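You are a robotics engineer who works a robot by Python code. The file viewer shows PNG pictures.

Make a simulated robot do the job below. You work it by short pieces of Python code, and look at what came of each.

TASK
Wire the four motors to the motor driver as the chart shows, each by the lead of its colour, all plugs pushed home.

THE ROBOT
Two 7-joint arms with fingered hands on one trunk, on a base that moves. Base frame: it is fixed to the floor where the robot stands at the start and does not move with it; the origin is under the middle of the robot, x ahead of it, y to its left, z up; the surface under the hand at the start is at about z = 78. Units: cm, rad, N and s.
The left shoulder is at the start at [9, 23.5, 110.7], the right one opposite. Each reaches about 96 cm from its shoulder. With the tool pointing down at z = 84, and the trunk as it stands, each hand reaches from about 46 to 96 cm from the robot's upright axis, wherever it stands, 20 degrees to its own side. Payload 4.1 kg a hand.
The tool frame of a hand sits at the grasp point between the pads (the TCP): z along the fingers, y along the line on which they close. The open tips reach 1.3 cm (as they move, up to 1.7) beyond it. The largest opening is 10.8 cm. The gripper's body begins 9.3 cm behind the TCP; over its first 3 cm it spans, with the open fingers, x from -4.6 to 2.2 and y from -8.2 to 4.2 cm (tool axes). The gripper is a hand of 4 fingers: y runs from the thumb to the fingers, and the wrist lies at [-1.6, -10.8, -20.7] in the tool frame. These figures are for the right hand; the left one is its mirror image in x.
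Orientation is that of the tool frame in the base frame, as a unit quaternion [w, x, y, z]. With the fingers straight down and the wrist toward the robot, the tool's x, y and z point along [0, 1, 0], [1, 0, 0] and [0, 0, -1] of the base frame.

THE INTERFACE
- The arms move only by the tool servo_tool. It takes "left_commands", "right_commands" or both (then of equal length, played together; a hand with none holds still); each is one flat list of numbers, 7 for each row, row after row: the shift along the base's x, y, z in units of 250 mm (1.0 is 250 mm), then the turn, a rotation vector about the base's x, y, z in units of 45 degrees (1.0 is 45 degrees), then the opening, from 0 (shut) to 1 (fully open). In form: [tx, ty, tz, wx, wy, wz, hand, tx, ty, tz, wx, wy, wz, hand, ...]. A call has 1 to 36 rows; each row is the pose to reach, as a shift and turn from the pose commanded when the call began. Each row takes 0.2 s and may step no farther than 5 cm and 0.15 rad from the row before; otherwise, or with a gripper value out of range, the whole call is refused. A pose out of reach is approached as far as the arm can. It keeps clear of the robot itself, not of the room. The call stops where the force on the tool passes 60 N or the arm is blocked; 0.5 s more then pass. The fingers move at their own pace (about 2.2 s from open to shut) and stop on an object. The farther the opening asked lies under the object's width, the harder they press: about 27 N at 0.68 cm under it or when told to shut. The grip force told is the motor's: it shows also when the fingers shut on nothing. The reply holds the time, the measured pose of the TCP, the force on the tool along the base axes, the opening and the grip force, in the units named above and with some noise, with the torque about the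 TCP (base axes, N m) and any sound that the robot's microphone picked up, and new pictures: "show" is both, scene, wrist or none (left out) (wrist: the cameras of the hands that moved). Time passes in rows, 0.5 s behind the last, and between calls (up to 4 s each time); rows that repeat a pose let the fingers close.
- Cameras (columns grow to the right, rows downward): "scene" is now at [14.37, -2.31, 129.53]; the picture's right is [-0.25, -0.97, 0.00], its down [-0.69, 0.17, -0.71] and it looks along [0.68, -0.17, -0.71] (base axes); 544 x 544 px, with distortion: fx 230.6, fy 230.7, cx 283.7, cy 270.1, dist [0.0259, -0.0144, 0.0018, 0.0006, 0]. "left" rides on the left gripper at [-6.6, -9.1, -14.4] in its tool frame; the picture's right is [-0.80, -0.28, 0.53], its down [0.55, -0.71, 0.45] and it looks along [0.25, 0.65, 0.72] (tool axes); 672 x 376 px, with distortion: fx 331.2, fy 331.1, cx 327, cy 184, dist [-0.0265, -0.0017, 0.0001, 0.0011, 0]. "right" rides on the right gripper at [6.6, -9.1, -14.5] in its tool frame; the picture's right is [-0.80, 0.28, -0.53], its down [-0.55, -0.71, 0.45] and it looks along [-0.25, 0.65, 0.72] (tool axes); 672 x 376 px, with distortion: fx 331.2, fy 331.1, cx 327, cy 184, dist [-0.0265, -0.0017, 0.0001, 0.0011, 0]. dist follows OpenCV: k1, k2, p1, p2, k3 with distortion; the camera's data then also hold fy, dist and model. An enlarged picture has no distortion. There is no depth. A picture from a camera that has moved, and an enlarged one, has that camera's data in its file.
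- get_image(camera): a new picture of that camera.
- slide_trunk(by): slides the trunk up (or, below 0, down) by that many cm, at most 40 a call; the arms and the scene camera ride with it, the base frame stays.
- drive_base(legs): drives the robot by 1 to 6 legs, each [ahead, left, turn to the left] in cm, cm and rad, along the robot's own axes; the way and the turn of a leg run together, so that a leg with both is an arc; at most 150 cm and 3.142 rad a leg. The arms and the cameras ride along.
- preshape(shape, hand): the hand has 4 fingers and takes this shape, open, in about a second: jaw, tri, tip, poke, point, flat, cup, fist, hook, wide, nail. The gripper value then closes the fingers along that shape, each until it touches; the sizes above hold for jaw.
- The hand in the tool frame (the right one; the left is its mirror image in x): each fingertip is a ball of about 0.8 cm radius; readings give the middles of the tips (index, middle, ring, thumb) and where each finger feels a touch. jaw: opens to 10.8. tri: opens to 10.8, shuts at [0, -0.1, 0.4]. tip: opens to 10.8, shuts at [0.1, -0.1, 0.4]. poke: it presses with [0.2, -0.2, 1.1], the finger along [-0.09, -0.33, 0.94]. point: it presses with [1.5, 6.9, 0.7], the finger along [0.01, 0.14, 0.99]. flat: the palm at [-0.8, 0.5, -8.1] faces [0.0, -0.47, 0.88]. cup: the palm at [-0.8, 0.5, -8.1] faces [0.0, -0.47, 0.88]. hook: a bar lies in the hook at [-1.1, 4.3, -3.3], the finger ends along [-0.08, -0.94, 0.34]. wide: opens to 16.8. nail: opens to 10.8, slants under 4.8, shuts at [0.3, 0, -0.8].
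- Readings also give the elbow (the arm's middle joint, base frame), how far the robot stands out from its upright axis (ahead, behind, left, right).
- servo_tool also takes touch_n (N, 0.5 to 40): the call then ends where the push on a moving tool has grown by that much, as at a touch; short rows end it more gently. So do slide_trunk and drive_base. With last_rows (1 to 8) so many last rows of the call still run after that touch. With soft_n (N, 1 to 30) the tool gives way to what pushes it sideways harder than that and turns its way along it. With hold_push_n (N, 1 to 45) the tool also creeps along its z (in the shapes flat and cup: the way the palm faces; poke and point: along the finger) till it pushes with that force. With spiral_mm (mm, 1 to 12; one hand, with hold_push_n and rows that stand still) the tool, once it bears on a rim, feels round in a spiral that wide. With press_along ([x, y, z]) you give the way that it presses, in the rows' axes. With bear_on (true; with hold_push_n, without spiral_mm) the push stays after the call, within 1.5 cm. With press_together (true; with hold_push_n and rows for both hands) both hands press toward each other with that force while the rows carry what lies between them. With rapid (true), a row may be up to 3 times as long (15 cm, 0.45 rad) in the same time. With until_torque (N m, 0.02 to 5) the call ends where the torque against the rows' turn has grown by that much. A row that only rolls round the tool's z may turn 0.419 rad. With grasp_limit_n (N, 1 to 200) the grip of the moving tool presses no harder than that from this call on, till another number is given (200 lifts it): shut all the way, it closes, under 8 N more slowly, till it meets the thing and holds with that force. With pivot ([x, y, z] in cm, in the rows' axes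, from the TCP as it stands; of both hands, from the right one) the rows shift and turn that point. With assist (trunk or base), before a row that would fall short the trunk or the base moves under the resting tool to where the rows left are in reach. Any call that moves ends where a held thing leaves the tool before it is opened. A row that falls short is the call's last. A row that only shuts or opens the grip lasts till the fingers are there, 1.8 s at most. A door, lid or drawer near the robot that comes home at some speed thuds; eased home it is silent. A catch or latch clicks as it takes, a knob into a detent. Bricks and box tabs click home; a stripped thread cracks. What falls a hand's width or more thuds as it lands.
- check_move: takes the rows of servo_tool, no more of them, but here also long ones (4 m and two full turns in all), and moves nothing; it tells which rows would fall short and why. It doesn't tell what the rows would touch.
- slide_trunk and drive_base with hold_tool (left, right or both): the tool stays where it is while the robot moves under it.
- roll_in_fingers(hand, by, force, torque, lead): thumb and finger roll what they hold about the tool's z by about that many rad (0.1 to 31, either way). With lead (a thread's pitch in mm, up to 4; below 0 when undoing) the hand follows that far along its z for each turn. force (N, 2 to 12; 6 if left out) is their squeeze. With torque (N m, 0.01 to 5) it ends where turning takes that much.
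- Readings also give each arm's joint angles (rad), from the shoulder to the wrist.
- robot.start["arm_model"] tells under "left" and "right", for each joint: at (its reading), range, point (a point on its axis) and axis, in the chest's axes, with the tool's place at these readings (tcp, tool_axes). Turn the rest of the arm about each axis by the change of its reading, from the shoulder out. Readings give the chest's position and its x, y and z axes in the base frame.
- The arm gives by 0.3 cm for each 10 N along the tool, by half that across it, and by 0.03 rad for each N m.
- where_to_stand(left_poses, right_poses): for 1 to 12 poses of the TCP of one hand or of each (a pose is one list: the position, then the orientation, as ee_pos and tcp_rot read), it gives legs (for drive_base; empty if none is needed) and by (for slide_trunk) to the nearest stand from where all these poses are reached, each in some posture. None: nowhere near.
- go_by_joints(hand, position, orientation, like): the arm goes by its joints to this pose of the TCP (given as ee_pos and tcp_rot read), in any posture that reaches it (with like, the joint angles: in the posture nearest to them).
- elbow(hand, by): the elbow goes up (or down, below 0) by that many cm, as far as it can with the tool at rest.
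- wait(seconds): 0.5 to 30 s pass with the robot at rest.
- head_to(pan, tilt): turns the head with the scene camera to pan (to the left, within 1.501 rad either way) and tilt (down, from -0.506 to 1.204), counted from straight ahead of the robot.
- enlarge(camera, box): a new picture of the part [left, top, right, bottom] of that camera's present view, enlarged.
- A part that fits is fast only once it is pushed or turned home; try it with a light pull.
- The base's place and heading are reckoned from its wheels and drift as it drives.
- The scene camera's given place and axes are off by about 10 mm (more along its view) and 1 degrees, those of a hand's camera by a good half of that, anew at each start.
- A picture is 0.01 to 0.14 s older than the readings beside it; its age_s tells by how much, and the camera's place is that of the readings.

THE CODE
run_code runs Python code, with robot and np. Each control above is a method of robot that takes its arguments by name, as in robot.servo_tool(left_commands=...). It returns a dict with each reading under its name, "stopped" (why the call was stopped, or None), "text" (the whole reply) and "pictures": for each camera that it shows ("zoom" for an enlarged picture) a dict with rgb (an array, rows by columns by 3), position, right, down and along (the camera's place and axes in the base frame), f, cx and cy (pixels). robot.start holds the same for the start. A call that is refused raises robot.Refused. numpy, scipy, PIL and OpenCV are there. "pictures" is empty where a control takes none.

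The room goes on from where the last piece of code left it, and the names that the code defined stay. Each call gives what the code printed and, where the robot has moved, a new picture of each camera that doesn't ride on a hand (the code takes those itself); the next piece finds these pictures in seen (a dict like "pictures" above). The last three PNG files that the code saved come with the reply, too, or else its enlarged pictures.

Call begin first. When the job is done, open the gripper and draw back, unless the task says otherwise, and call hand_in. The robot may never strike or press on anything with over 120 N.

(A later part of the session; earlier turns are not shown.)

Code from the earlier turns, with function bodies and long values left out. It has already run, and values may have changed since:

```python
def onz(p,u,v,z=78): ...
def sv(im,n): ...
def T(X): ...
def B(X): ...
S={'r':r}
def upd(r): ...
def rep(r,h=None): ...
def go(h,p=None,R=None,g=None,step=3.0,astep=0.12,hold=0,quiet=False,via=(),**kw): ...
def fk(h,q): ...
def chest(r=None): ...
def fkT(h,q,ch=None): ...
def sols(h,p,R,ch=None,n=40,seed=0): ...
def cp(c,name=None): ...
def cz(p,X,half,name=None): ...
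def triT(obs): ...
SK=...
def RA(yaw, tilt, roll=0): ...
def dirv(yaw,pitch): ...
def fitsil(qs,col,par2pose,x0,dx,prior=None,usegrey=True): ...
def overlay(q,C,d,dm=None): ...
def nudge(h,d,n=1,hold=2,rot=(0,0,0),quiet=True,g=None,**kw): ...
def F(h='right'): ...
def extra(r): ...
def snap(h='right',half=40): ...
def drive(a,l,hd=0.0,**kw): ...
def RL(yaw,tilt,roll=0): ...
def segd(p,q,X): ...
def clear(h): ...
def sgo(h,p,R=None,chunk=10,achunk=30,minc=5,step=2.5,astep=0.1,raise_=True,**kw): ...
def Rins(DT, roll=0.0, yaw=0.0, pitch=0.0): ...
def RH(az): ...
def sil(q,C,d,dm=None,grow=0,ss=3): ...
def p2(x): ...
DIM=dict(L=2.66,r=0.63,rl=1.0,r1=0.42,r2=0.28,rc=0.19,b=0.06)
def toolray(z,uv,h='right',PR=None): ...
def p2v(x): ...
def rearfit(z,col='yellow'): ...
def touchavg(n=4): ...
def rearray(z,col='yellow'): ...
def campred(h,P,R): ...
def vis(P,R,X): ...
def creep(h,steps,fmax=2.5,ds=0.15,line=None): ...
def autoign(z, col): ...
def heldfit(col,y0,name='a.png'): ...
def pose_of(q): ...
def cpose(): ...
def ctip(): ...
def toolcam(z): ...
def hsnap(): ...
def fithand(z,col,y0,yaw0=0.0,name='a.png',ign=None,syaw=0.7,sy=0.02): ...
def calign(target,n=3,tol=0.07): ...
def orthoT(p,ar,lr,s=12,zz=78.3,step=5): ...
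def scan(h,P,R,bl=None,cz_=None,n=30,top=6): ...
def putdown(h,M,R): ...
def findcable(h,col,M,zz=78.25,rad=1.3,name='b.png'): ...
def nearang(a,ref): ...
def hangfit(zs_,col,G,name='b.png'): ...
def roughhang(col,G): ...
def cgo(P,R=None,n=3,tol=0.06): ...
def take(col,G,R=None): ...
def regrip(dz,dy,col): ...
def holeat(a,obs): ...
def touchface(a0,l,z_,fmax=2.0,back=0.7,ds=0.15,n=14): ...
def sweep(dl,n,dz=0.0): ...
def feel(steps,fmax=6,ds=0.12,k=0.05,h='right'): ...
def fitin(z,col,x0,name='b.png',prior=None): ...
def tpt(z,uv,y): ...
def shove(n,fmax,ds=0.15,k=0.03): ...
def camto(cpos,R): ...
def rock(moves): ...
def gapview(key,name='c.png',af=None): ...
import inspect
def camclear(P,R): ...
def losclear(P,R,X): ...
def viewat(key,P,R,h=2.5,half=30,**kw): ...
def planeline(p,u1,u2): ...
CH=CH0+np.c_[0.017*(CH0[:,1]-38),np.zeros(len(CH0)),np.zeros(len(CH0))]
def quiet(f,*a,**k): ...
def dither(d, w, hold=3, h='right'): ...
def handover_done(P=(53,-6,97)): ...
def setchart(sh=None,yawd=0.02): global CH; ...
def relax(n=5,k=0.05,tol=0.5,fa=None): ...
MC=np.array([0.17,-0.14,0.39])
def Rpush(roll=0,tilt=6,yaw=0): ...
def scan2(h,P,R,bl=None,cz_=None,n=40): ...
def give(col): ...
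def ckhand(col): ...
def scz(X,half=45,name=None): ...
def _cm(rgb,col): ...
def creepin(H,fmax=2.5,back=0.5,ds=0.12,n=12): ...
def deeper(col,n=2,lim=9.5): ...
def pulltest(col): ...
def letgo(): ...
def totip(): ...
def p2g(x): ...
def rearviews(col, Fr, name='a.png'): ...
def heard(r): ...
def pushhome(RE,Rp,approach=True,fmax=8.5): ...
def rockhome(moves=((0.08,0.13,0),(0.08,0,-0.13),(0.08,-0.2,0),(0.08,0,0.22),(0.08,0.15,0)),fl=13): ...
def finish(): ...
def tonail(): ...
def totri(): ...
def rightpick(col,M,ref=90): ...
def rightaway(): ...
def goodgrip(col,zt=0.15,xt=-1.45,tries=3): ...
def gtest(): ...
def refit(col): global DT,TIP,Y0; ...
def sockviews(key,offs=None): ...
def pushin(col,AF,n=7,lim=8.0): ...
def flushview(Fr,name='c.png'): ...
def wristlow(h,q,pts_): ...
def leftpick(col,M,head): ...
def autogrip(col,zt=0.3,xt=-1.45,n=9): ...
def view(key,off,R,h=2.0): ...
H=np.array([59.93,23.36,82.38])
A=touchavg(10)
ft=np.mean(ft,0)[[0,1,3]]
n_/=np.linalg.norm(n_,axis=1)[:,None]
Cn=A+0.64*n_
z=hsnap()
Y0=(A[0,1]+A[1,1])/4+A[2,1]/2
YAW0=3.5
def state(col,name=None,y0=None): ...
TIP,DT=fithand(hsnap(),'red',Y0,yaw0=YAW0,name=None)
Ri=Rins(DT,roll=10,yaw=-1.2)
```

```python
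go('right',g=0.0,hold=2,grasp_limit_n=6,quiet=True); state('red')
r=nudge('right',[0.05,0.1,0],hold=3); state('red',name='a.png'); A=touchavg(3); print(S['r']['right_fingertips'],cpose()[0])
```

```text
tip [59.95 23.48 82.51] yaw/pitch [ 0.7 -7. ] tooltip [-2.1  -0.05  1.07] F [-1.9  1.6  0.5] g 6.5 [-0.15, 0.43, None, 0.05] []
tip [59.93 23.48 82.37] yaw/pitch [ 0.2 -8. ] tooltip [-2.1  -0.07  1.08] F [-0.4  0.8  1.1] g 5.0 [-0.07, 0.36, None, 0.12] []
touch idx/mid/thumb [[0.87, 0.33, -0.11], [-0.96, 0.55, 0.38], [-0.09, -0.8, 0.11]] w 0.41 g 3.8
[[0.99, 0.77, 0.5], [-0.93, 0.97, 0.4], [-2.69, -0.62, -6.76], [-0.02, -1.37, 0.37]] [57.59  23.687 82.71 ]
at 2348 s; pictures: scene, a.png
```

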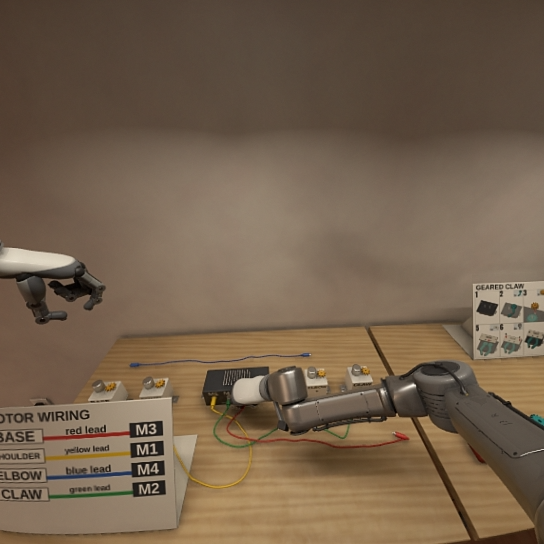

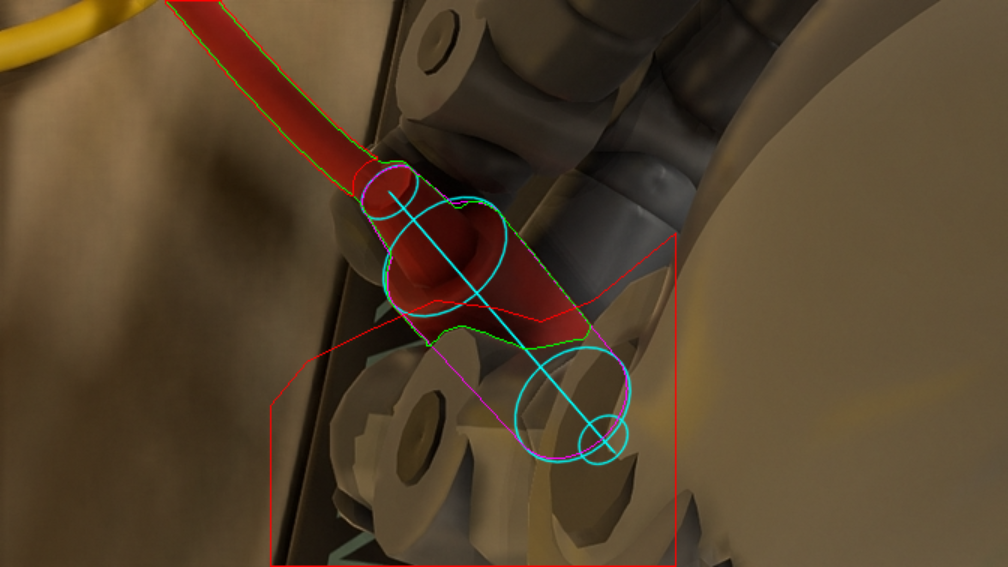

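```python
TIP,DT=fithand(hsnap(),'red',Y0,yaw0=YAW0,name=None)
r=nudge('right',[0.08,0.03,0],hold=2)
P,R=cpose()
for i in range(2):
    r=nudge('right',[0.02,0,0],n=2,rot=[0,-3.5,0],hold=3,pivot=[float(v) for v in B(R@TIP)]); state('red',name='a.png')
relax(n=3,fa=2.5); state('red',name='a.png')
```

```text
fit [ 1.47  -0.208 -0.026  3.32  27.808] err 3.0 tip [-2.093 -0.07   1.08 ]
tip [60.03 23.42 82.49] yaw/pitch [ 0.7 -6.7] tooltip [-1.97 -0.07  1.03] F [-1.5  0.9  0.1] g 5.8 [-0.19, 0.38, None, 0.14] []
tip [59.94 23.5  82.36] yaw/pitch [ 0.5 -3.5] tooltip [-1.94 -0.08  1.05] F [-3.   1.3  0.6] g 6.1 [-0.23, 0.3, None, 0.21] []
  [60.07 23.6  82.48] [-0.9  0.3  0.3]
  [60.1 23.6 82.5] [-2.   0.6 -0.3]
  [60.09 23.61 82.52] [-2.1  0.7  0.2]
tip [60.02 23.56 82.42] yaw/pitch [-1.1 -4.3] tooltip [-2.   -0.15  1.13] F [-2.1  0.7  0.2] g 6.4 [-0.3, 0.33, None, 0.16] []
at 2357 s; pictures: scene, a.png
```

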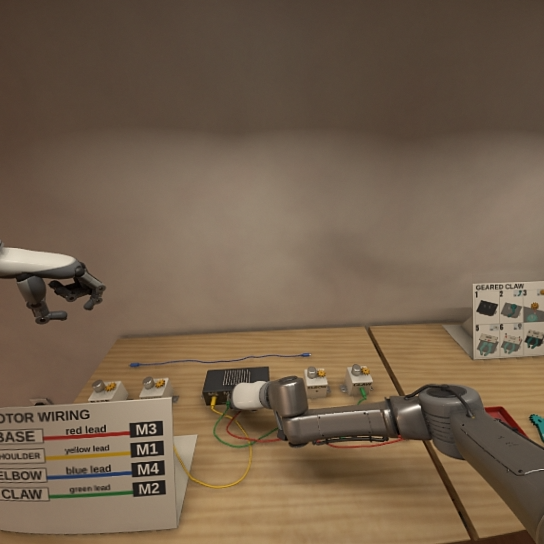

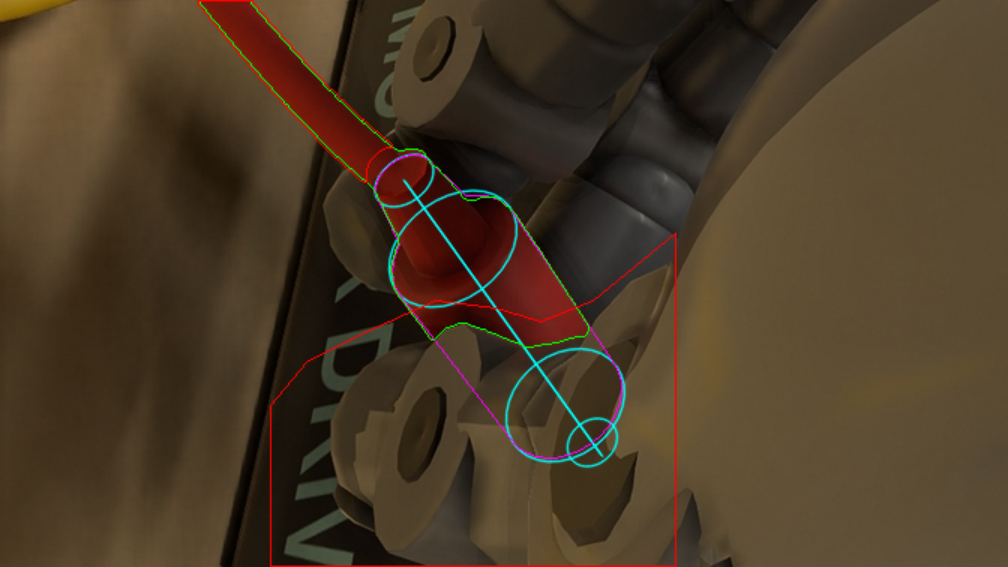

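```python
r=nudge('right',[0.04,0.03,-0.12],hold=3); state('red')
go('right',g=0.0,hold=2,grasp_limit_n=9,quiet=True); st=state('red')
for i in range(7):
    pit=np.degrees(np.arcsin(st[1][2])); f=F()
    r=nudge('right',[0.11,np.clip(0.04*f[1],-0.06,0.06),np.clip(0.012*pit+0.02*f[2],-0.08,0.08)],hold=3); st=state('red',name='a.png')
    if st is None or -F()[0]>7.8 or np.degrees(np.arcsin(st[1][2]))<-9: break
    if -F()[0]>5.5 and st[0][0]<60.08: print('not entering'); break
```

```text
tip [60.13 23.54 82.31] yaw/pitch [-1.3 -3.3] tooltip [-2.   -0.14  1.1 ] F [-2.7  0.2  0.9] g 5.9 [-0.33, 0.42, None, 0.2] []
tip [60.1  23.55 82.32] yaw/pitch [-1.1 -4.1] tooltip [-1.98 -0.14  1.08] F [-2.6 -0.1  0.5] g 8.5 [-0.29, 0.41, None, 0.21] []
tip [60.12 23.51 82.39] yaw/pitch [-1.3 -3.4] tooltip [-1.98 -0.15  1.01] F [-3.9  0.5  0.7] g 8.6 [-0.41, 0.38, None, 0.12] []
tip [60.13 23.52 82.38] yaw/pitch [-1.3 -3. ] tooltip [-1.98 -0.15  0.98] F [-4.6  0.5  0.8] g 9.0 [-0.37, 0.3, None, 0.1] []
tip [60.15 23.63 82.27] yaw/pitch [-1.  -3.5] tooltip [-1.89 -0.13  0.89] F [-6.2 -0.   0.1] g 8.9 [-0.51, 0.3, None, 0.14] []
tip [60.16 23.64 82.33] yaw/pitch [-0.4 -5.4] tooltip [-1.82 -0.12  0.76] F [-5.7  0.1  0. ] g 9.1 [-0.57, 0.42, None, -0.08] []
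tip [60.15 23.68 82.3 ] yaw/pitch [ 0.6 -6.7] tooltip [-1.77 -0.1   0.76] F [-6.6  0.5  0.2] g 9.5 [-0.58, 0.58, None, -0.03] []
tip [60.21 23.68 82.2 ] yaw/pitch [ 1.4 -7.9] tooltip [-1.74 -0.09  0.74] F [-9.3 -0.2  0.3] g 9.2 [-0.68, 0.6, None, -0.23] []
at 2367 s; pictures: scene, a.png
```

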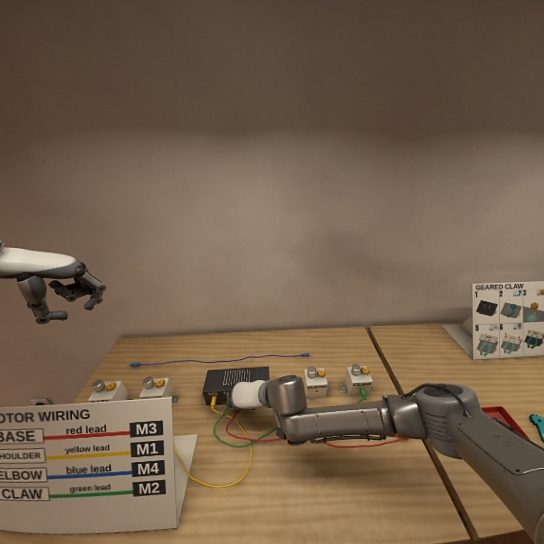

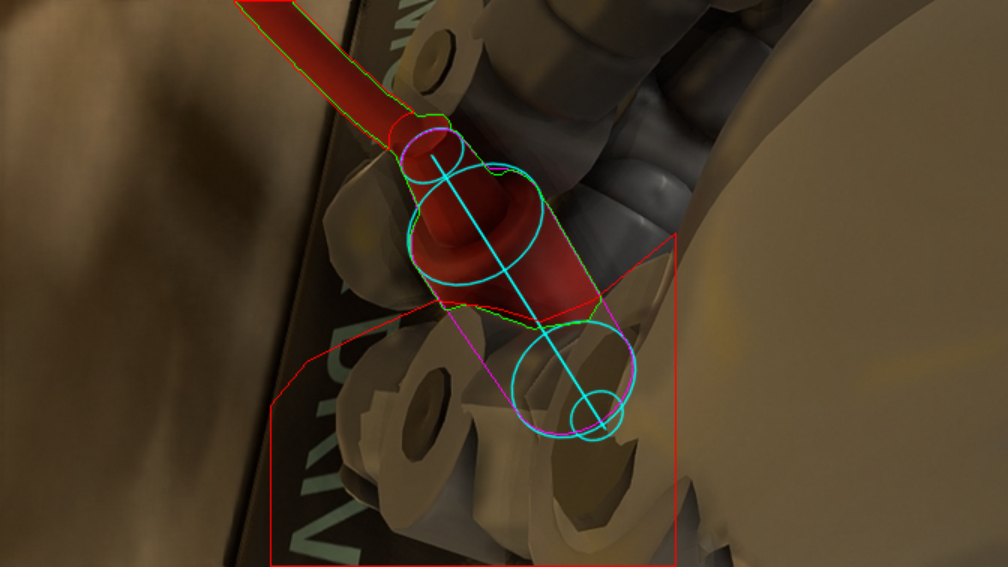

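```python
print(S['r']['right_touch'])
for i in range(8):
    r=nudge('right',[-0.11,0,0],hold=3); st=state('red',name='a.png')
    if F()[0]>0.7 or st is None or st[0][0]<60.08: break
print(S['r']['right_touch'])
```

```text
[[0.89, 0.44, -0.68], [-1.17, 0.42, 0.6], None, [-0.13, -0.79, -0.23]]
tip [60.17 23.6  82.25] yaw/pitch [ 0.9 -8.1] tooltip [-1.74 -0.11  0.69] F [-7.8  1.   0. ] g 8.7 [-0.67, 0.76, None, -0.22] []
tip [57.12 22.66 84.42] yaw/pitch [-41.1  54.7] tooltip [-0.11 -0.8  -2.74] F [-5.6  0.3  0.1] g 8.9 [-0.82, 0.62, None, -0.15] []
[[1.06, 0.47, -0.82], [-1.05, 0.5, 0.62], None, [-0.09, -0.69, -0.15]]
at 2369 s; pictures: scene, a.png
```

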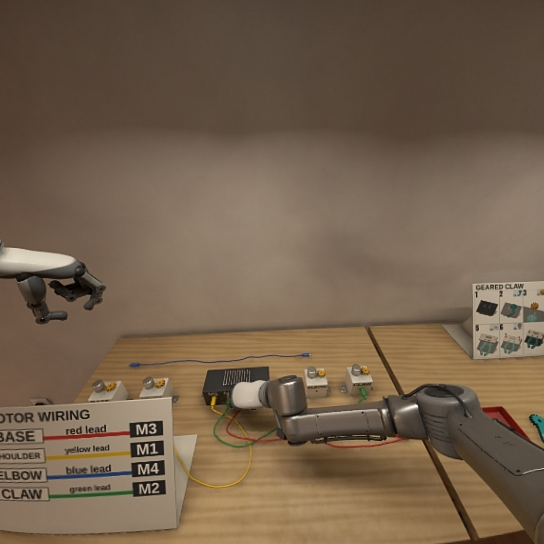

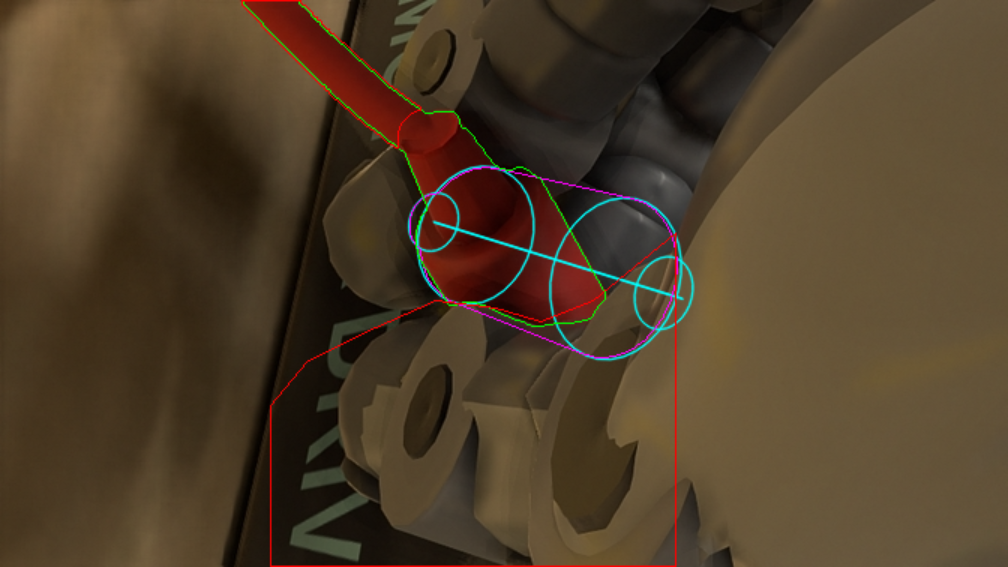

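```python
src=inspect.getsource(fithand).replace("syaw=0.7,sy=0.02):","syaw=0.7,sy=0.02):\n    global FX0").replace("[1.35,y0,0.4,yaw0,0]","[FX0[0],y0,FX0[1],yaw0,FX0[2]]").replace("    C,d,_=p2(x); im=overlay","    if e<8: FX0=[x[0],x[2],x[4]]\n    C,d,_=p2(x); im=overlay")
FITSRC=src; exec(src); FX0=[1.25,-0.5,35]
state('red',name='a.png')
for i in range(8):
    r=nudge('right',[-0.11,0,0],hold=3); st=state('red',name='a.png')
    if F()[0]>0.7 or st is None or st[0][0]<60.03: break
print(S['r']['right_touch'])
```

```text
tip [60.21 23.5  82.31] yaw/pitch [-1.7 -6.7] tooltip [-1.82 -0.19  0.64] F [-5.6  0.3  0.1] g 8.9 [-0.82, 0.62, None, -0.15] []
tip [60.07 23.35 82.47] yaw/pitch [-2.  -6.6] tooltip [-1.83 -0.2   0.6 ] F [-3.   0.7  0.1] g 8.7 [-0.83, 0.53, None, -0.16] []
tip [60.22 23.63 82.39] yaw/pitch [-2.2 -6.2] tooltip [-1.93 -0.2   0.61] F [-0.1  0.5  0.3] g 6.5 [-0.76, 0.4, None, -0.35] []
tip [60.17 23.6  82.24] yaw/pitch [-2.9 -6.5] tooltip [-2.03 -0.23  0.55] F [ 1.8  0.1 -0.1] g 6.4 [-0.83, 0.14, None, -0.3] []
[[0.81, 0.62, -0.83], [-1.08, 0.41, 0.14], None, [-0.12, -0.54, -0.3]]
at 2373 s; pictures: scene, a.png
```

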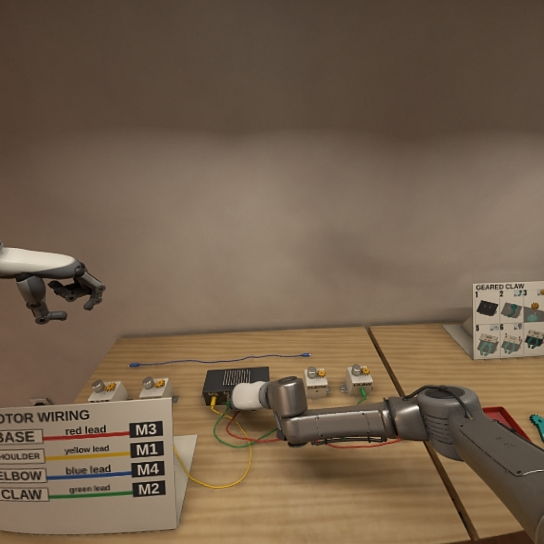

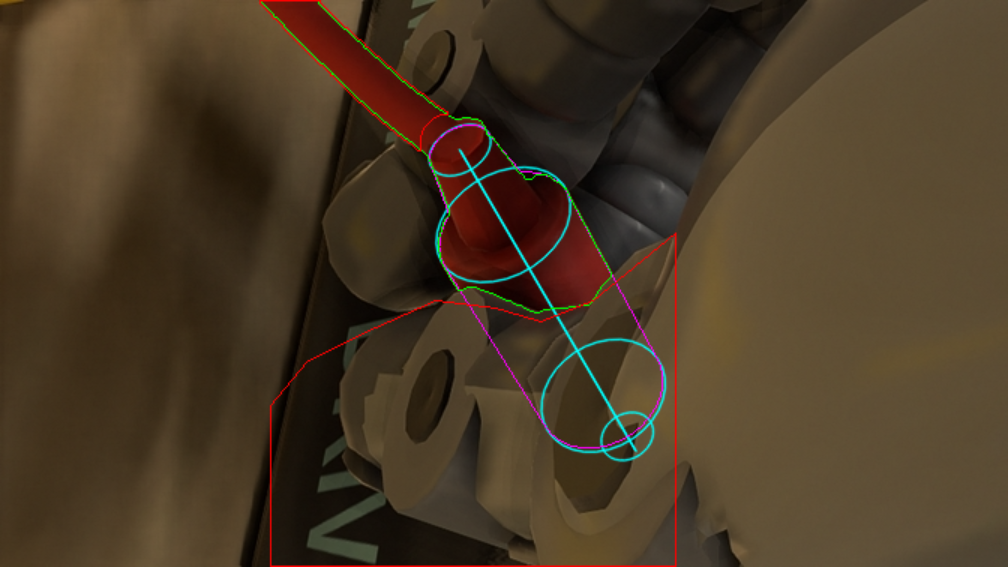

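```python
r=nudge('right',[0.1,0,0],hold=3); print(F().round(1))
r=go('right',g=0.13,hold=3,quiet=True); i1=hsnap()['rgb']
r=go('right',g=0.23,hold=3,quiet=True); i2=hsnap()['rgb']; print(S['r'].get('right_touch'),F().round(1))
sv(np.vstack([i1,i2]),'a.png')
```

```text
[-1.8  0.3  0.1]
[None, [-1.36, 1.81, 1.3], None, None] [-0.5  0.   0.2]
at 2379 s; pictures: scene, a.png
```

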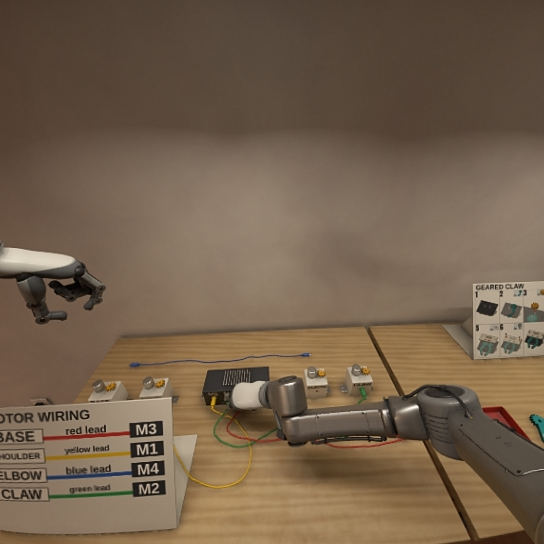

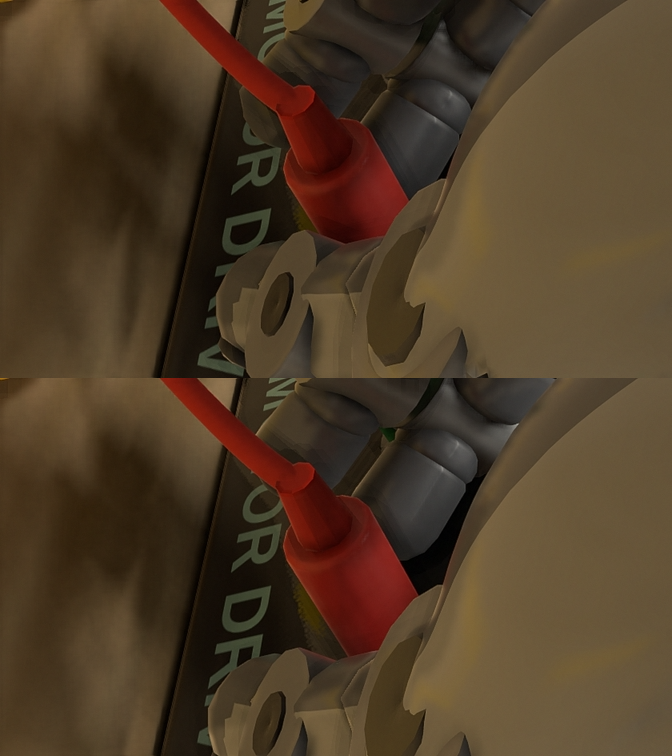

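```python
r=nudge('right',[-0.2,0,0.3],hold=1)
r=nudge('right',[-0.1,-0.2,3.2],n=6,hold=1,touch_n=3)
sv(snap('right',70)['rgb'],'b.png')
r=sgo('right',[55,17,97],RA(85,0,0),touch_n=4)
totip()
def rearviews(col,Fr,name='a.png',sa=4):
    Fr=np.array(Fr,float); zs=[]
    for off,Rv in (([-3,-12,9],RA(75,0,0)),([-3,2.5,11],RA(75,0,-15))):
        r=sgo('right',Fr+off,Rv,hold=1,chunk=15,touch_n=5); upd(robot.wait(seconds=0.5))
        zs.append(cz(cp('right'),Fr+[-1.6,0,0],34))
    def p2f(x): return np.array(x[:3]),dirv(x[3],x[4]),DIM
    x,e=fitsil(zs,col,p2f,list(Fr)+[-1,0],[.03,.03,.03,1,1],usegrey=False,prior=lambda x:[(x[3]+1)/sa,x[4]/sa,(x[2]-Fr[2])/0.1]); print('front',x,e)
    sv(np.vstack([overlay(z,*p2g(x)) for z in zs]),name); RE=x[:3]-3.66*dirv(x[3],x[4]); print('rear',RE); return x,RE,zs
xF,RE,zs=rearviews('red',[59.3,23.5,82.4],sa=10)
```

```text
right [54.59 17.21 96.77] [85.3 -0.3  0.2] elb [ 46. -20. 139.] q [ 1.59  0.7  -2.05  1.94  1.09 -0.19  0.38] {'upper': 56.8, 'fore': 26.9, 'cam': 28.4, 'hand': 17.1} []
right [56.41 11.46 91.63] [74.9  0.2  0.2] elb [ 43. -25. 132.] q [ 1.34  0.8  -1.92  1.88  0.9  -0.29  0.47] {'upper': 58.0, 'fore': 30.6, 'cam': 31.4, 'hand': 23.7} []
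right [56.31 25.86 93.36] [74.8 14.9 -0.2] elb [ 48.  -7. 136.] q [ 1.58  0.36 -1.94  1.66  1.3  -0.54  0.48] {'upper': 46.2, 'fore': 14.3, 'cam': 14.0, 'hand': 9.7} []
front [59.469 23.426 82.423 -5.726 -5.23 ] 7.578518076795765
rear [55.843 23.79  82.756]
at 2407 s; pictures: scene, b.png, a.png
```

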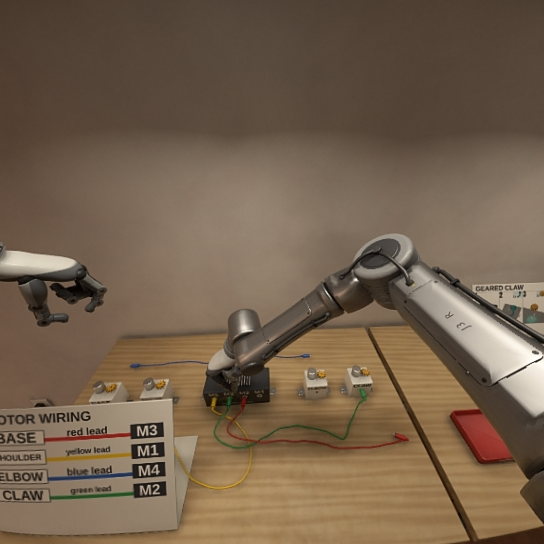

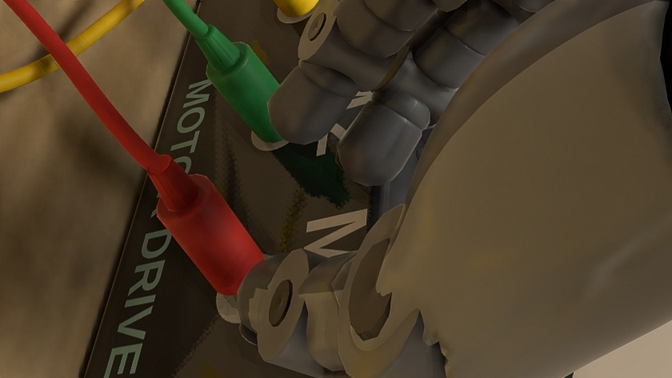

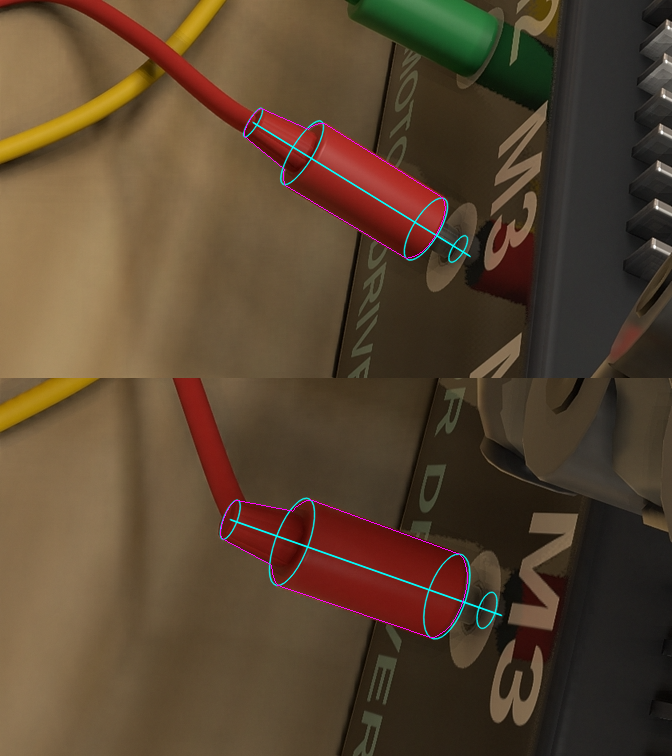

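```python
Rp=Rpush(10,6,-1.2)
P1=np.array([RE[0]-1.4,23.3,82.7])-Rp@MC
r=sgo('right',P1+[0,0,4],Rp,touch_n=4,step=1.5)
r=go('right',P1,Rp,step=0.4,touch_n=2.5,hold=1,quiet=True)
ok=pushhome([RE[0],23.87,82.68],Rp,approach=False,fmax=2.5)
for m in ([0.04,-0.12,-0.1],[0.04,-0.12,-0.1],[0.04,-0.11,-0.1]):
    r=nudge('right',m,hold=2); print(m,(cpose()[0]+Rp@MC).round(2),F().round(1),extra(r))
sv(snap('right',60)['rgb'],'a.png'); p=cp('left'); cz(p,[58,23.5,83],22,'b.png')
```

```text
right [54.54 23.4  87.1 ] [89.  -9.9 -6.1] elb [ 43. -19. 123.] q [ 1.16  0.56 -1.82  1.69  0.68 -0.18  0.36] {'upper': 51.5, 'fore': 21.1, 'cam': 23.8, 'hand': 14.0} []
at [54.842 23.859 83.06 ] want [54.673 23.935 83.104]
[54.93 23.9  83.03] [ 0.1  0.4 -0.1] []
[55.1  23.87 82.94] [-0.1  0.2  0.2] []
[55.23 23.97 83.15] [-0.8 -0.4 -0.3] []
[55.36 23.95 82.96] [-3.6  0.1  0.2] []
[0.04, -0.12, -0.1] [55.24 23.76 82.57] [-4.3  0.1  0.1] []
[0.04, -0.12, -0.1] [55.23 23.58 82.41] [-4.9  0.6 -0. ] []
[0.04, -0.11, -0.1] [55.42 23.56 82.32] [-5.8  0.4  0.2] []
at 2427 s; pictures: scene, a.png, b.png
```

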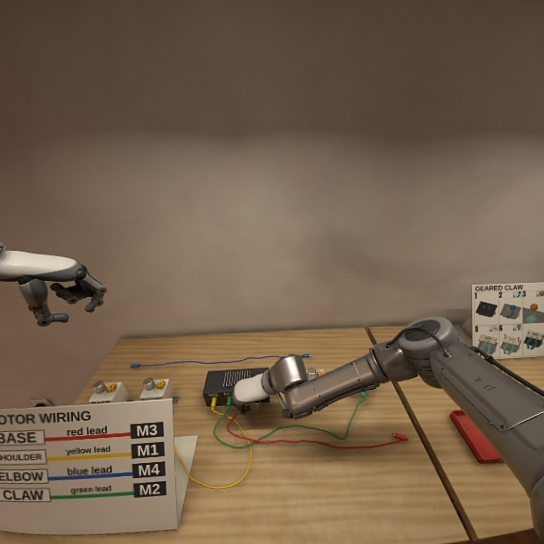

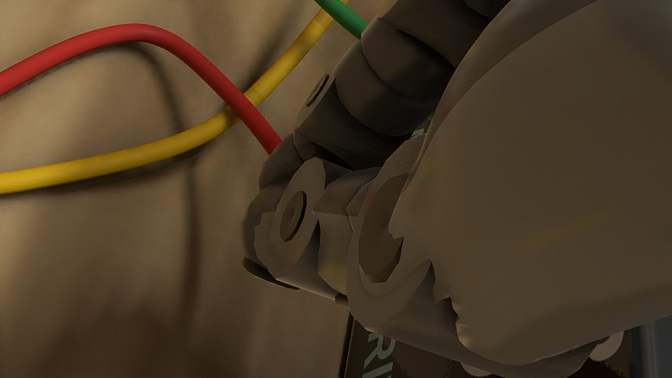

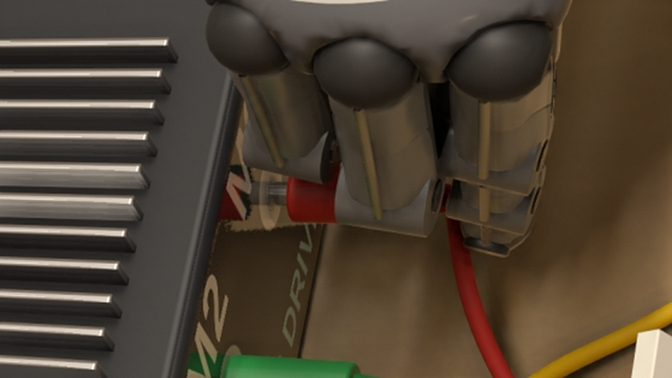

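```python
ok=False
for i in range(6):
    r=nudge('right',[0.13,0,0],hold=2); print((cpose()[0]+Rp@MC).round(2),F().round(1),extra(r)); ok|=heard(r)
    if ok or -F()[0]>8.5: break
if not ok: ok=rockhome()
print(ok); p=cp('left'); cz(p,[58,23.5,83],22,'b.png')
```

```text
[55.42 23.56 82.32] [-6.   0.4 -0.1] []
[55.36 23.53 82.39] [-7.9  0.4  0.3] []
[55.6  23.62 82.44] [-8.8  0.4 -0. ] []
[0.08 0.13 0.  ] [55.65 23.79 82.89] [-9.6 -0.1  0.3] []
[ 0.08  0.   -0.13] [55.76 23.83 82.61] [-11.2   0.3   0.2] []
[ 0.  -0.2  0. ] [55.94 23.67 82.59] [-8.4  0.6  0.3] []
[0.08 0.   0.22] [56.   23.54 82.87] [-7.3  0.4 -0.1] ['heard: snap']
True
at 2434 s; pictures: scene, b.png
```

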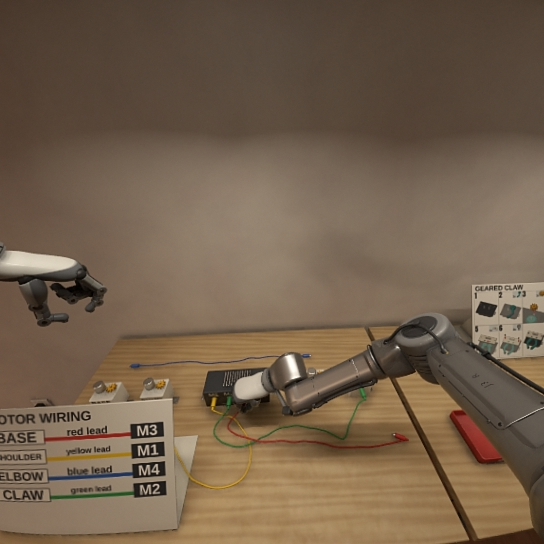

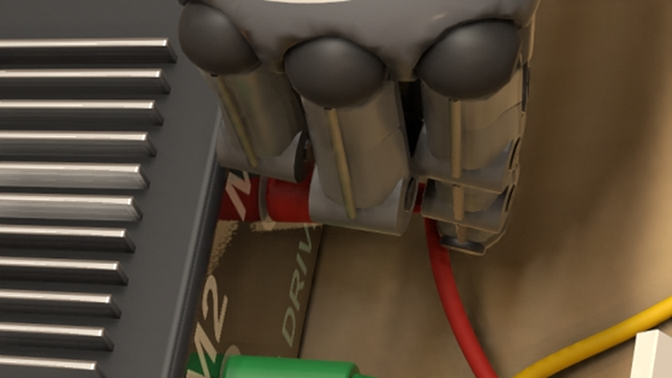

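```python
finish(); r=sgo('right',[56,21,95],Rp,touch_n=4); flushview([59.95,23.45,82.4])
def armclear(q,ch=None,h='right'):
    c,C=ch or chest(); p,R,pts,ax=fk(h,q); P=pts@C.T+c; W=P[5]; a6=C@ax[5]; E=P[3]; p=C@p+c; R=C@R
    d=CH-W; s=d@a6; rad=np.linalg.norm(d-s[:,None]*a6,axis=1); hs=np.hypot(np.maximum(rad-4.5,0),np.maximum(np.maximum(s-3.5,-9.5-s),0)).min()
    cam=p+R@np.array([7,-9.8,-15.8])
    return dict(hous=round(float(hs),1),tube=round(segd(W-6.5*a6,W-6.5*a6+0.7*(E-W),CH)-4,1),fore=round(segd(W+0.55*(E-W),E,CH)-7,1),upper=round(segd(P[2],E,CH)-7.5,1),cam=round(segd(cam,cam+1e-3,CH)-2.2,1)),a6
setchart(np.array([60.48,52.21,82.25]))
c0,C0=chest()
for roll in (10,17):
  Rb=Rpush(roll,3,-1.2)
  for bl in (45,52,60):
    for cz_ in (133,143):
        c=np.array([0.9,bl,cz_]); out=[]
        for q in sols('right',np.array([56.0,67.3,82.8]),Rb,(c,C0),n=30):
            if q[2]<-1 and abs(q[4])<1.5:
                cl,a6=armclear(q,(c,C0)); out.append((min(cl['hous'],cl['tube'],cl['fore'],cl['upper']),q,cl,fkT('right',q,(c,C0))[2][3]))
        out.sort(key=lambda t:-t[0])
        if out: print(roll,bl,cz_,out[0][1].round(2),out[0][2],out[0][3].round(0))
```

```text
[55.98 23.59 82.77] [-9.4  0.5 -0. ] 0.01 24.8 None []
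[56.05 23.68 82.92] [-9.6  0.9  0.1] 0.01 24.8 None []
[56.11 23.57 82.79] [-11.2   0.2   0.4] 0.01 24.8 None []
right [55.71 20.86 95.07] [88.8 -9.8 -6.1] elb [ 45. -22. 131.] q [ 1.34  0.69 -1.87  1.85  0.77 -0.17  0.4 ] {'upper': 55.7, 'fore': 25.1, 'cam': 26.6, 'hand': 15.0} []
right [64.78 20.11 93.56] [90.  14.9  0.1] elb [ 47.  -2. 139.] q [ 1.76  0.23 -2.55  1.18  0.23  0.5   1.53] {'upper': 44.6, 'fore': 23.4, 'cam': 23.2, 'hand': 18.9} []
10 45 133 [ 1.23  0.13 -1.97  1.01 -0.16  0.2   1.47] {'hous': 3.4, 'tube': -1.9, 'fore': -0.7, 'upper': 10.5, 'cam': 1.4} [ 44.  27. 119.]
10 45 143 [ 0.89 -0.13 -1.53  0.36 -0.68  0.54  1.39] {'hous': 3.7, 'tube': -3.2, 'fore': -0.2, 'upper': 11.6, 'cam': 1.4} [ 35.  33. 118.]
10 52 133 [ 1.2   0.3  -1.93  1.19 -0.23  0.18  1.43] {'hous': 3.5, 'tube': -1.9, 'fore': -0.4, 'upper': 10.7, 'cam': 1.4} [ 45.  27. 119.]
10 52 143 [ 0.73  0.05 -1.05  0.62 -1.37  0.66  1.6 ] {'hous': 3.1, 'tube': -3.2, 'fore': -1.2, 'upper': 10.5, 'cam': 1.4} [ 34.  32. 115.]
10 60 133 [ 1.15  0.49 -1.89  1.32 -0.3   0.2   1.39] {'hous': 3.7, 'tube': -2.7, 'fore': -0.2, 'upper': 10.8, 'cam': 1.4} [ 44.  28. 120.]
10 60 143 [ 0.91  0.33 -1.74  0.94 -0.43  0.37  1.28] {'hous': 3.8, 'tube': -3.3, 'fore': 0.2, 'upper': 11.5, 'cam': 1.4} [ 39.  31. 120.]
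17 45 133 [ 1.08  0.16 -1.75  0.98 -0.33  0.26  1.41] {'hous': 4.0, 'tube': -0.6, 'fore': -3.9, 'upper': 9.9, 'cam': 2.2} [ 42.  24. 114.]
17 45 143 [ 0.84 -0.11 -1.55  0.38 -0.43  0.55  1.14] {'hous': 4.7, 'tube': -3.5, 'fore': -1.1, 'upper': 11.6, 'cam': 2.2} [ 34.  32. 117.]
17 52 133 [ 1.04  0.34 -1.72  1.15 -0.38  0.26  1.38] {'hous': 4.1, 'tube': -0.8, 'fore': -3.8, 'upper': 9.9, 'cam': 2.2} [ 42.  24. 115.]
17 52 143 [ 0.81  0.13 -1.53  0.69 -0.51  0.48  1.2 ] {'hous': 4.6, 'tube': -3.3, 'fore': -1.9, 'upper': 10.8, 'cam': 2.2} [ 36.  30. 116.]
17 60 133 [ 0.98  0.51 -1.68  1.27 -0.43  0.31  1.34] {'hous': 4.2, 'tube': -1.8, 'fore': -3.7, 'upper': 9.9, 'cam': 2.2} [ 41.  25. 115.]
17 60 143 [ 0.65  0.26 -1.15  0.79 -1.01  0.65  1.35] {'hous': 4.2, 'tube': -3.2, 'fore': -1.4, 'upper': 11.1, 'cam': 2.2} [ 33.  32. 114.]
at 2450 s; pictures: scene, c.png
```

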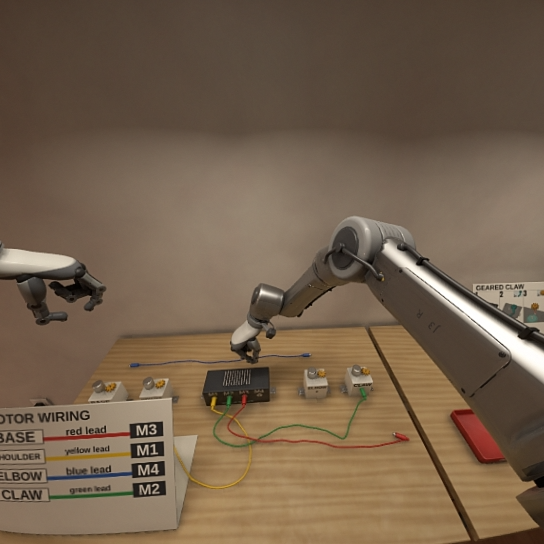

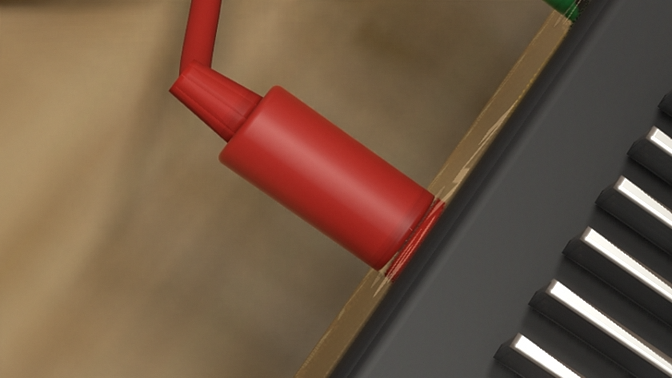

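```python
def armclear(q,ch=None,h='right'):
    c,C=ch or chest(); p,R,pts,ax=fk(h,q); P=pts@C.T+c; W=P[5]; a6=C@ax[5]; E=P[3]; p=C@p+c; R=C@R
    d=CH-W; s=d@a6; rad=np.linalg.norm(d-s[:,None]*a6,axis=1); hs=np.hypot(np.maximum(rad-4.5,0),np.maximum(np.maximum(s-3.5,-9.5-s),0)).min()
    cam=p+R@np.array([7,-9.8,-15.8]); u=C@ax[4]; u=u*np.sign(u@(E-W))
    return dict(hous=round(float(hs),1),tube=round(segd(W-6.5*a6,W-5*a6+u*20,CH)-3.6,1),fore=round(segd(W+u*20,E,CH)-6.3,1),upper=round(segd(P[2],E,CH)-7.5,1),cam=round(segd(cam,cam+1e-3,CH)-2.2,1)),a6
q=S['r']['right_joint angles']; p_,R_,pts,ax=fk('right',q); print(pts.round(1),ax.round(2),[round(np.linalg.norm(pts[i+1]-pts[i]),1) for i in range(6)]); print(c0,C0)
import time; t0=time.time()
for roll,tilt in ((0,3),(8,3),(8,0)):
  Rb=Rpush(roll,tilt,-1.2)
  for bl in (48,60,72):
    for cz_ in (123,133):
        c=np.array([0.9,bl,cz_]); out=[]
        for q in sols('right',np.array([57.3,67.3,82.8]),Rb,(c,C0),n=50):
            cl,a6=armclear(q,(c,C0)); out.append((min(cl['hous'],cl['tube'],cl['fore'],cl['upper']),q,cl,fkT('right',q,(c,C0))[2][3]))
        out.sort(key=lambda t:-t[0])
        for o in out[:1]+[o for o in out if abs(o[1][4])<1.6][:1]: print(roll,tilt,bl,cz_,o[1].round(2),list(o[2].values()),o[3].round(0))
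print(time.time()-t0)
```

```text
[[  6.6 -16.5   0.1]
 [  8.8 -23.1   2.5]
 [ 20.  -21.7   4.4]
 [ 46.6 -17.6   5.7]
 [ 54.4 -14.3  -1.3]
 [ 65.5  -1.1 -17.2]
 [ 65.5   0.9 -22.3]] [[-0.   -0.96  0.3 ]
 [ 0.19 -0.29 -0.94]
 [ 0.98  0.12  0.16]
 [-0.16  0.95  0.27]
 [ 0.48  0.32 -0.82]
 [ 0.04  0.92  0.38]
 [ 0.01  0.38 -0.93]] [np.float64(7.4), np.float64(11.5), np.float64(27.0), np.float64(11.0), np.float64(23.4), np.float64(5.5)]
[  0.729  16.049 134.1  ] [[ 1.    -0.003  0.004]
 [ 0.003  1.     0.002]
 [-0.004 -0.002  1.   ]]
0 3 48 123 [ 1.92 -0.07 -2.38  1.14 -2.5  -0.34 -1.67] [4.5, 5.9, 7.6, 18.9, 1.7] [ 43.  43. 131.]
0 3 48 123 [ 1.66  0.19 -2.22  1.31  0.14  0.16  1.56] [4.4, 4.0, 8.8, 13.0, 1.7] [ 48.  32. 125.]
0 3 48 133 [ 1.7  -0.22 -2.57  0.87 -2.35 -0.4  -1.79] [4.4, 6.4, 7.7, 19.2, 1.6] [ 42.  45. 131.]
0 3 48 133 [ 1.36  0.1  -2.1   0.96 -0.34  0.28  1.8 ] [3.7, 4.1, 7.0, 11.5, 1.7] [ 46.  32. 123.]
0 3 60 123 [ 1.84  0.27 -2.27  1.45 -2.76 -0.21 -1.73] [4.5, 6.5, 8.8, 20.0, 1.6] [ 47.  43. 132.]
0 3 60 123 [ 1.57  0.48 -2.16  1.5  -0.19  0.17  1.64] [4.2, 4.4, 8.7, 13.1, 1.7] [ 48.  32. 125.]
0 3 60 133 [ 1.61  0.19 -2.25  1.26 -2.86 -0.2  -1.75] [4.5, 6.6, 8.9, 20.5, 1.7] [ 48.  43. 133.]
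0 3 60 133 [ 1.32  0.39 -2.08  1.25 -0.39  0.22  1.67] [4.1, 4.1, 8.0, 12.8, 1.7] [ 47.  33. 124.]
0 3 72 123 [ 1.78  0.54 -2.28  1.6  -2.86 -0.23 -1.84] [4.2, 7.1, 8.9, 20.7, 1.7] [ 47.  44. 133.]
0 3 72 123 [ 1.42  0.77 -2.02  1.56 -0.59  0.31  1.77] [3.8, 3.7, 6.8, 11.7, 1.7] [ 45.  33. 123.]
0 3 72 133 [ 1.56  0.45 -2.26  1.4  -2.86 -0.24 -1.95] [3.9, 7.7, 9.2, 21.4, 1.6] [ 48.  45. 134.]
0 3 72 133 [ 1.64 -0.4   2.56  1.27 -1.06 -1.26 -2.47] [3.4, 6.9, 6.2, 17.2, 1.7] [ 40.  71. 128.]
8 3 48 123 [ 1.86  0.01 -2.38  1.14 -2.2  -0.39 -2.04] [4.6, 7.2, 6.0, 17.4, 2.3] [ 45.  40. 129.]
8 3 48 123 [ 1.5   0.28 -2.05  1.33 -0.    0.14  1.5 ] [4.6, 3.1, 6.0, 10.9, 2.3] [ 48.  27. 120.]
8 3 48 133 [ 1.54  0.01 -2.15  1.   -2.86 -0.25 -1.72] [4.8, 5.9, 5.1, 16.3, 2.3] [ 46.  37. 128.]
8 3 48 133 [ 1.26  0.17 -2.    1.05 -0.13  0.21  1.45] [4.7, 2.0, 5.3, 10.6, 2.3] [ 45.  28. 120.]
8 3 60 123 [ 1.71  0.41 -2.11  1.49 -2.86 -0.19 -1.79] [4.9, 6.5, 5.8, 16.9, 2.3] [ 48.  37. 129.]
8 3 60 123 [ 1.39  0.57 -1.96  1.48 -0.38  0.21  1.65] [4.1, 3.0, 4.8, 10.3, 2.3] [ 47.  27. 119.]
8 3 60 133 [ 1.5   0.3  -2.11  1.26 -2.86 -0.23 -1.92] [4.8, 7.1, 6.0, 17.6, 2.3] [ 48.  38. 130.]
8 3 60 133 [ 1.12  0.47 -1.8   1.21 -0.62  0.31  1.66] [4.1, 1.6, 3.7, 9.7, 2.3] [ 44.  28. 119.]
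8 3 72 123 [ 1.67  0.65 -2.16  1.59 -2.86 -0.28 -1.97] [4.8, 7.2, 5.9, 17.9, 2.3] [ 47.  39. 130.]
8 3 72 123 [ 1.81 -0.38  2.57  1.46 -1.04 -1.52 -2.5 ] [3.7, 5.1, 2.9, 13.2, 2.3] [ 40.  72. 124.]
8 3 72 133 [ 1.45  0.55 -2.13  1.38 -2.86 -0.31 -2.08] [4.5, 7.7, 6.3, 18.6, 2.3] [ 47.  40. 131.]
8 3 72 133 [ 1.59 -0.33  2.56  1.25 -1.   -1.38 -2.54] [3.7, 6.3, 4.7, 15.8, 2.3] [ 42.  69. 127.]
8 0 48 123 [ 1.85  0.   -2.37  1.11 -2.29 -0.44 -1.92] [5.8, 7.5, 5.7, 16.9, 2.9] [ 45.  40. 129.]
8 0 48 123 [ 1.5   0.27 -2.06  1.29  0.03  0.21  1.51] [5.7, 3.7, 6.2, 10.7, 2.9] [ 48.  27. 120.]
8 0 48 133 [ 1.63 -0.15 -2.55  0.82 -2.19 -0.52 -1.99] [5.6, 7.5, 5.8, 17.3, 2.9] [ 44.  42. 129.]
8 0 48 133 [ 1.27  0.16 -2.02  1.   -0.08  0.29  1.45] [5.9, 2.5, 5.6, 10.4, 2.9] [ 45.  29. 120.]
8 0 60 123 [ 1.73  0.37 -2.18  1.42 -2.71 -0.3  -1.87] [5.9, 7.8, 6.2, 17.3, 2.9] [ 48.  38. 130.]
8 0 60 123 [ 1.41  0.56 -1.99  1.47 -0.22  0.25  1.55] [5.6, 3.4, 5.6, 10.4, 2.9] [ 47.  28. 120.]
8 0 60 133 [ 1.5   0.28 -2.13  1.21 -2.86 -0.3  -1.87] [5.9, 7.8, 6.2, 17.6, 2.9] [ 48.  39. 130.]
8 0 60 133 [ 1.18  0.45 -1.9   1.21 -0.34  0.32  1.49] [5.8, 2.3, 5.1, 10.3, 2.9] [ 45.  29. 120.]
8 0 72 123 [ 1.67  0.63 -2.18  1.55 -2.86 -0.35 -1.92] [5.8, 7.9, 6.1, 17.9, 2.9] [ 47.  40. 130.]
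8 0 72 123 [ 1.8  -0.36  2.57  1.42 -1.08 -1.53 -2.44] [4.7, 5.5, 2.6, 12.9, 2.9] [ 41.  71. 123.]
8 0 72 133 [ 1.46  0.52 -2.16  1.33 -2.86 -0.38 -2.03] [5.5, 8.4, 6.6, 18.7, 2.9] [ 47.  41. 131.]
8 0 72 133 [ 1.58 -0.32  2.57  1.2  -1.05 -1.38 -2.47] [4.8, 6.8, 4.5, 15.6, 2.9] [ 42.  68. 127.]
20.63289213180542
at 2450 s; pictures: none, as the robot has not moved
```

```python
r=sgo('right',[58,10,112],RA(85,0,0),chunk=20,step=3)
totri(); go('right',g=0.08,hold=2,quiet=True)
r=drive(0,50,0.004)
r=sgo('left',[62,92,128],RL(-60,0),chunk=20)
r=upd(robot.slide_trunk(by=-9)); rep(r); print(chest()[0],clear('left'),clear('right'))
SK['BASE']=np.array([60.8,67.0,82.4]); X=SK['BASE'].copy()
def ac(): 
    r=S['r']; cl,a6=armclear(r['right_joint angles']); print('   arm',cl,'a6',a6.round(2)); return cl
o3,i3=viewat('BASE',[57.5,X[1]-14,99],RA(75,0,0)); ac()
o1,i1=viewat('BASE',[57,X[1]+1.8,100],RA(60,0,0)); ac()
print(triT([o1,o3])); print([T(onz(*o,82.4)).round(2) for o in (o1,o3)])
sv(np.hstack([i1,i3]),'a.png'); cp('left','b.png'); cp('right','c.png')
```

```text
right [ 58.05   9.97 112.12] [85.   0.2  0.2] elb [ 41. -22. 153.] q [ 1.94  0.88 -2.32  1.8  -0.03  0.39  1.58] {'upper': 61.5, 'fore': 41.1, 'cam': 41.1, 'hand': 28.8} []
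stopped: None t 2459.7
  left P [ 53.5   85.24 125.71] ypr [-50.    0.1   0.4] F [ 0.  -0.3 -0.3] Tq [0.05 0.01 0.06] w 2.35 g 0.0 elb [ 17. 109. 150.]
  right P [ 57.84  43.97 112.2 ] ypr [85.   0.   0.1] F [ 0.1 -0.  -0.9] Tq [ 0.01  0.   -0.01] w 0.86 g 0.2 elb [ 41.  12. 152.]
base [-0.139 49.959  0.006]
left [ 61.87  92.16 128.11] [-60.   -0.3  -0.1] elb [ 24. 107. 150.] q [ 1.84  1.54 -2.01  1.37 -0.53  1.08  1.93] {'upper': 44.0, 'fore': 41.5, 'cam': 39.7, 'hand': 31.3} []
stopped: None t 2463.4
  left P [ 61.92  92.21 119.05] ypr [-60.   -0.3  -0. ] F [0.2 0.3 0.2] Tq [0.02 0.02 0.01] w 2.35 g 0.1 elb [ 24. 106. 141.]
  right P [ 57.87  44.43 103.14] ypr [85.   0.2  0.2] F [ 0.3  0.3 -0.1] Tq [-0.03 -0.01 -0.02] w 0.86 g 0.0 elb [ 41.  12. 144.]
[  0.547  50.309 125.55 ] {'upper': 37.9, 'fore': 33.6, 'cam': 31.6, 'hand': 23.8} {'upper': 35.9, 'fore': 14.7, 'cam': 12.6, 'hand': 8.0}
right [57.45 53.13 98.95] [75.1 -0.1  0. ] elb [ 44.  18. 141.] q [ 1.9   0.69 -2.28  1.82  0.06  0.1   1.73] {'upper': 32.0, 'fore': 9.3, 'cam': 8.0, 'hand': 5.6} []
  hole [60.8   65.347 83.813]
   arm {'hous': 8.0, 'tube': 9.8, 'fore': 25.2, 'upper': 32.0, 'cam': 8.0} a6 [0.05 0.8  0.6 ]
right [57.05 68.76 99.92] [59.8 -0.1  0.1] elb [ 44.  34. 144.] q [ 2.06  0.3  -2.26  1.71  0.39 -0.13  1.99] {'upper': 30.2, 'fore': 9.0, 'cam': 9.3, 'hand': 5.1} []
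  hole [60.8   66.172 83.156]
   arm {'hous': 7.6, 'tube': 9.4, 'fore': 26.1, 'upper': 30.2, 'cam': 9.3} a6 [0.02 0.83 0.55]
(array([61.252, 66.23 , 82.412]), array([0.11, 0.11]))
[array([61.14, 66.22, 82.4 ]), array([61.37, 66.27, 82.4 ])]
at 2476 s; pictures: scene, a.png, b.png, c.png
```

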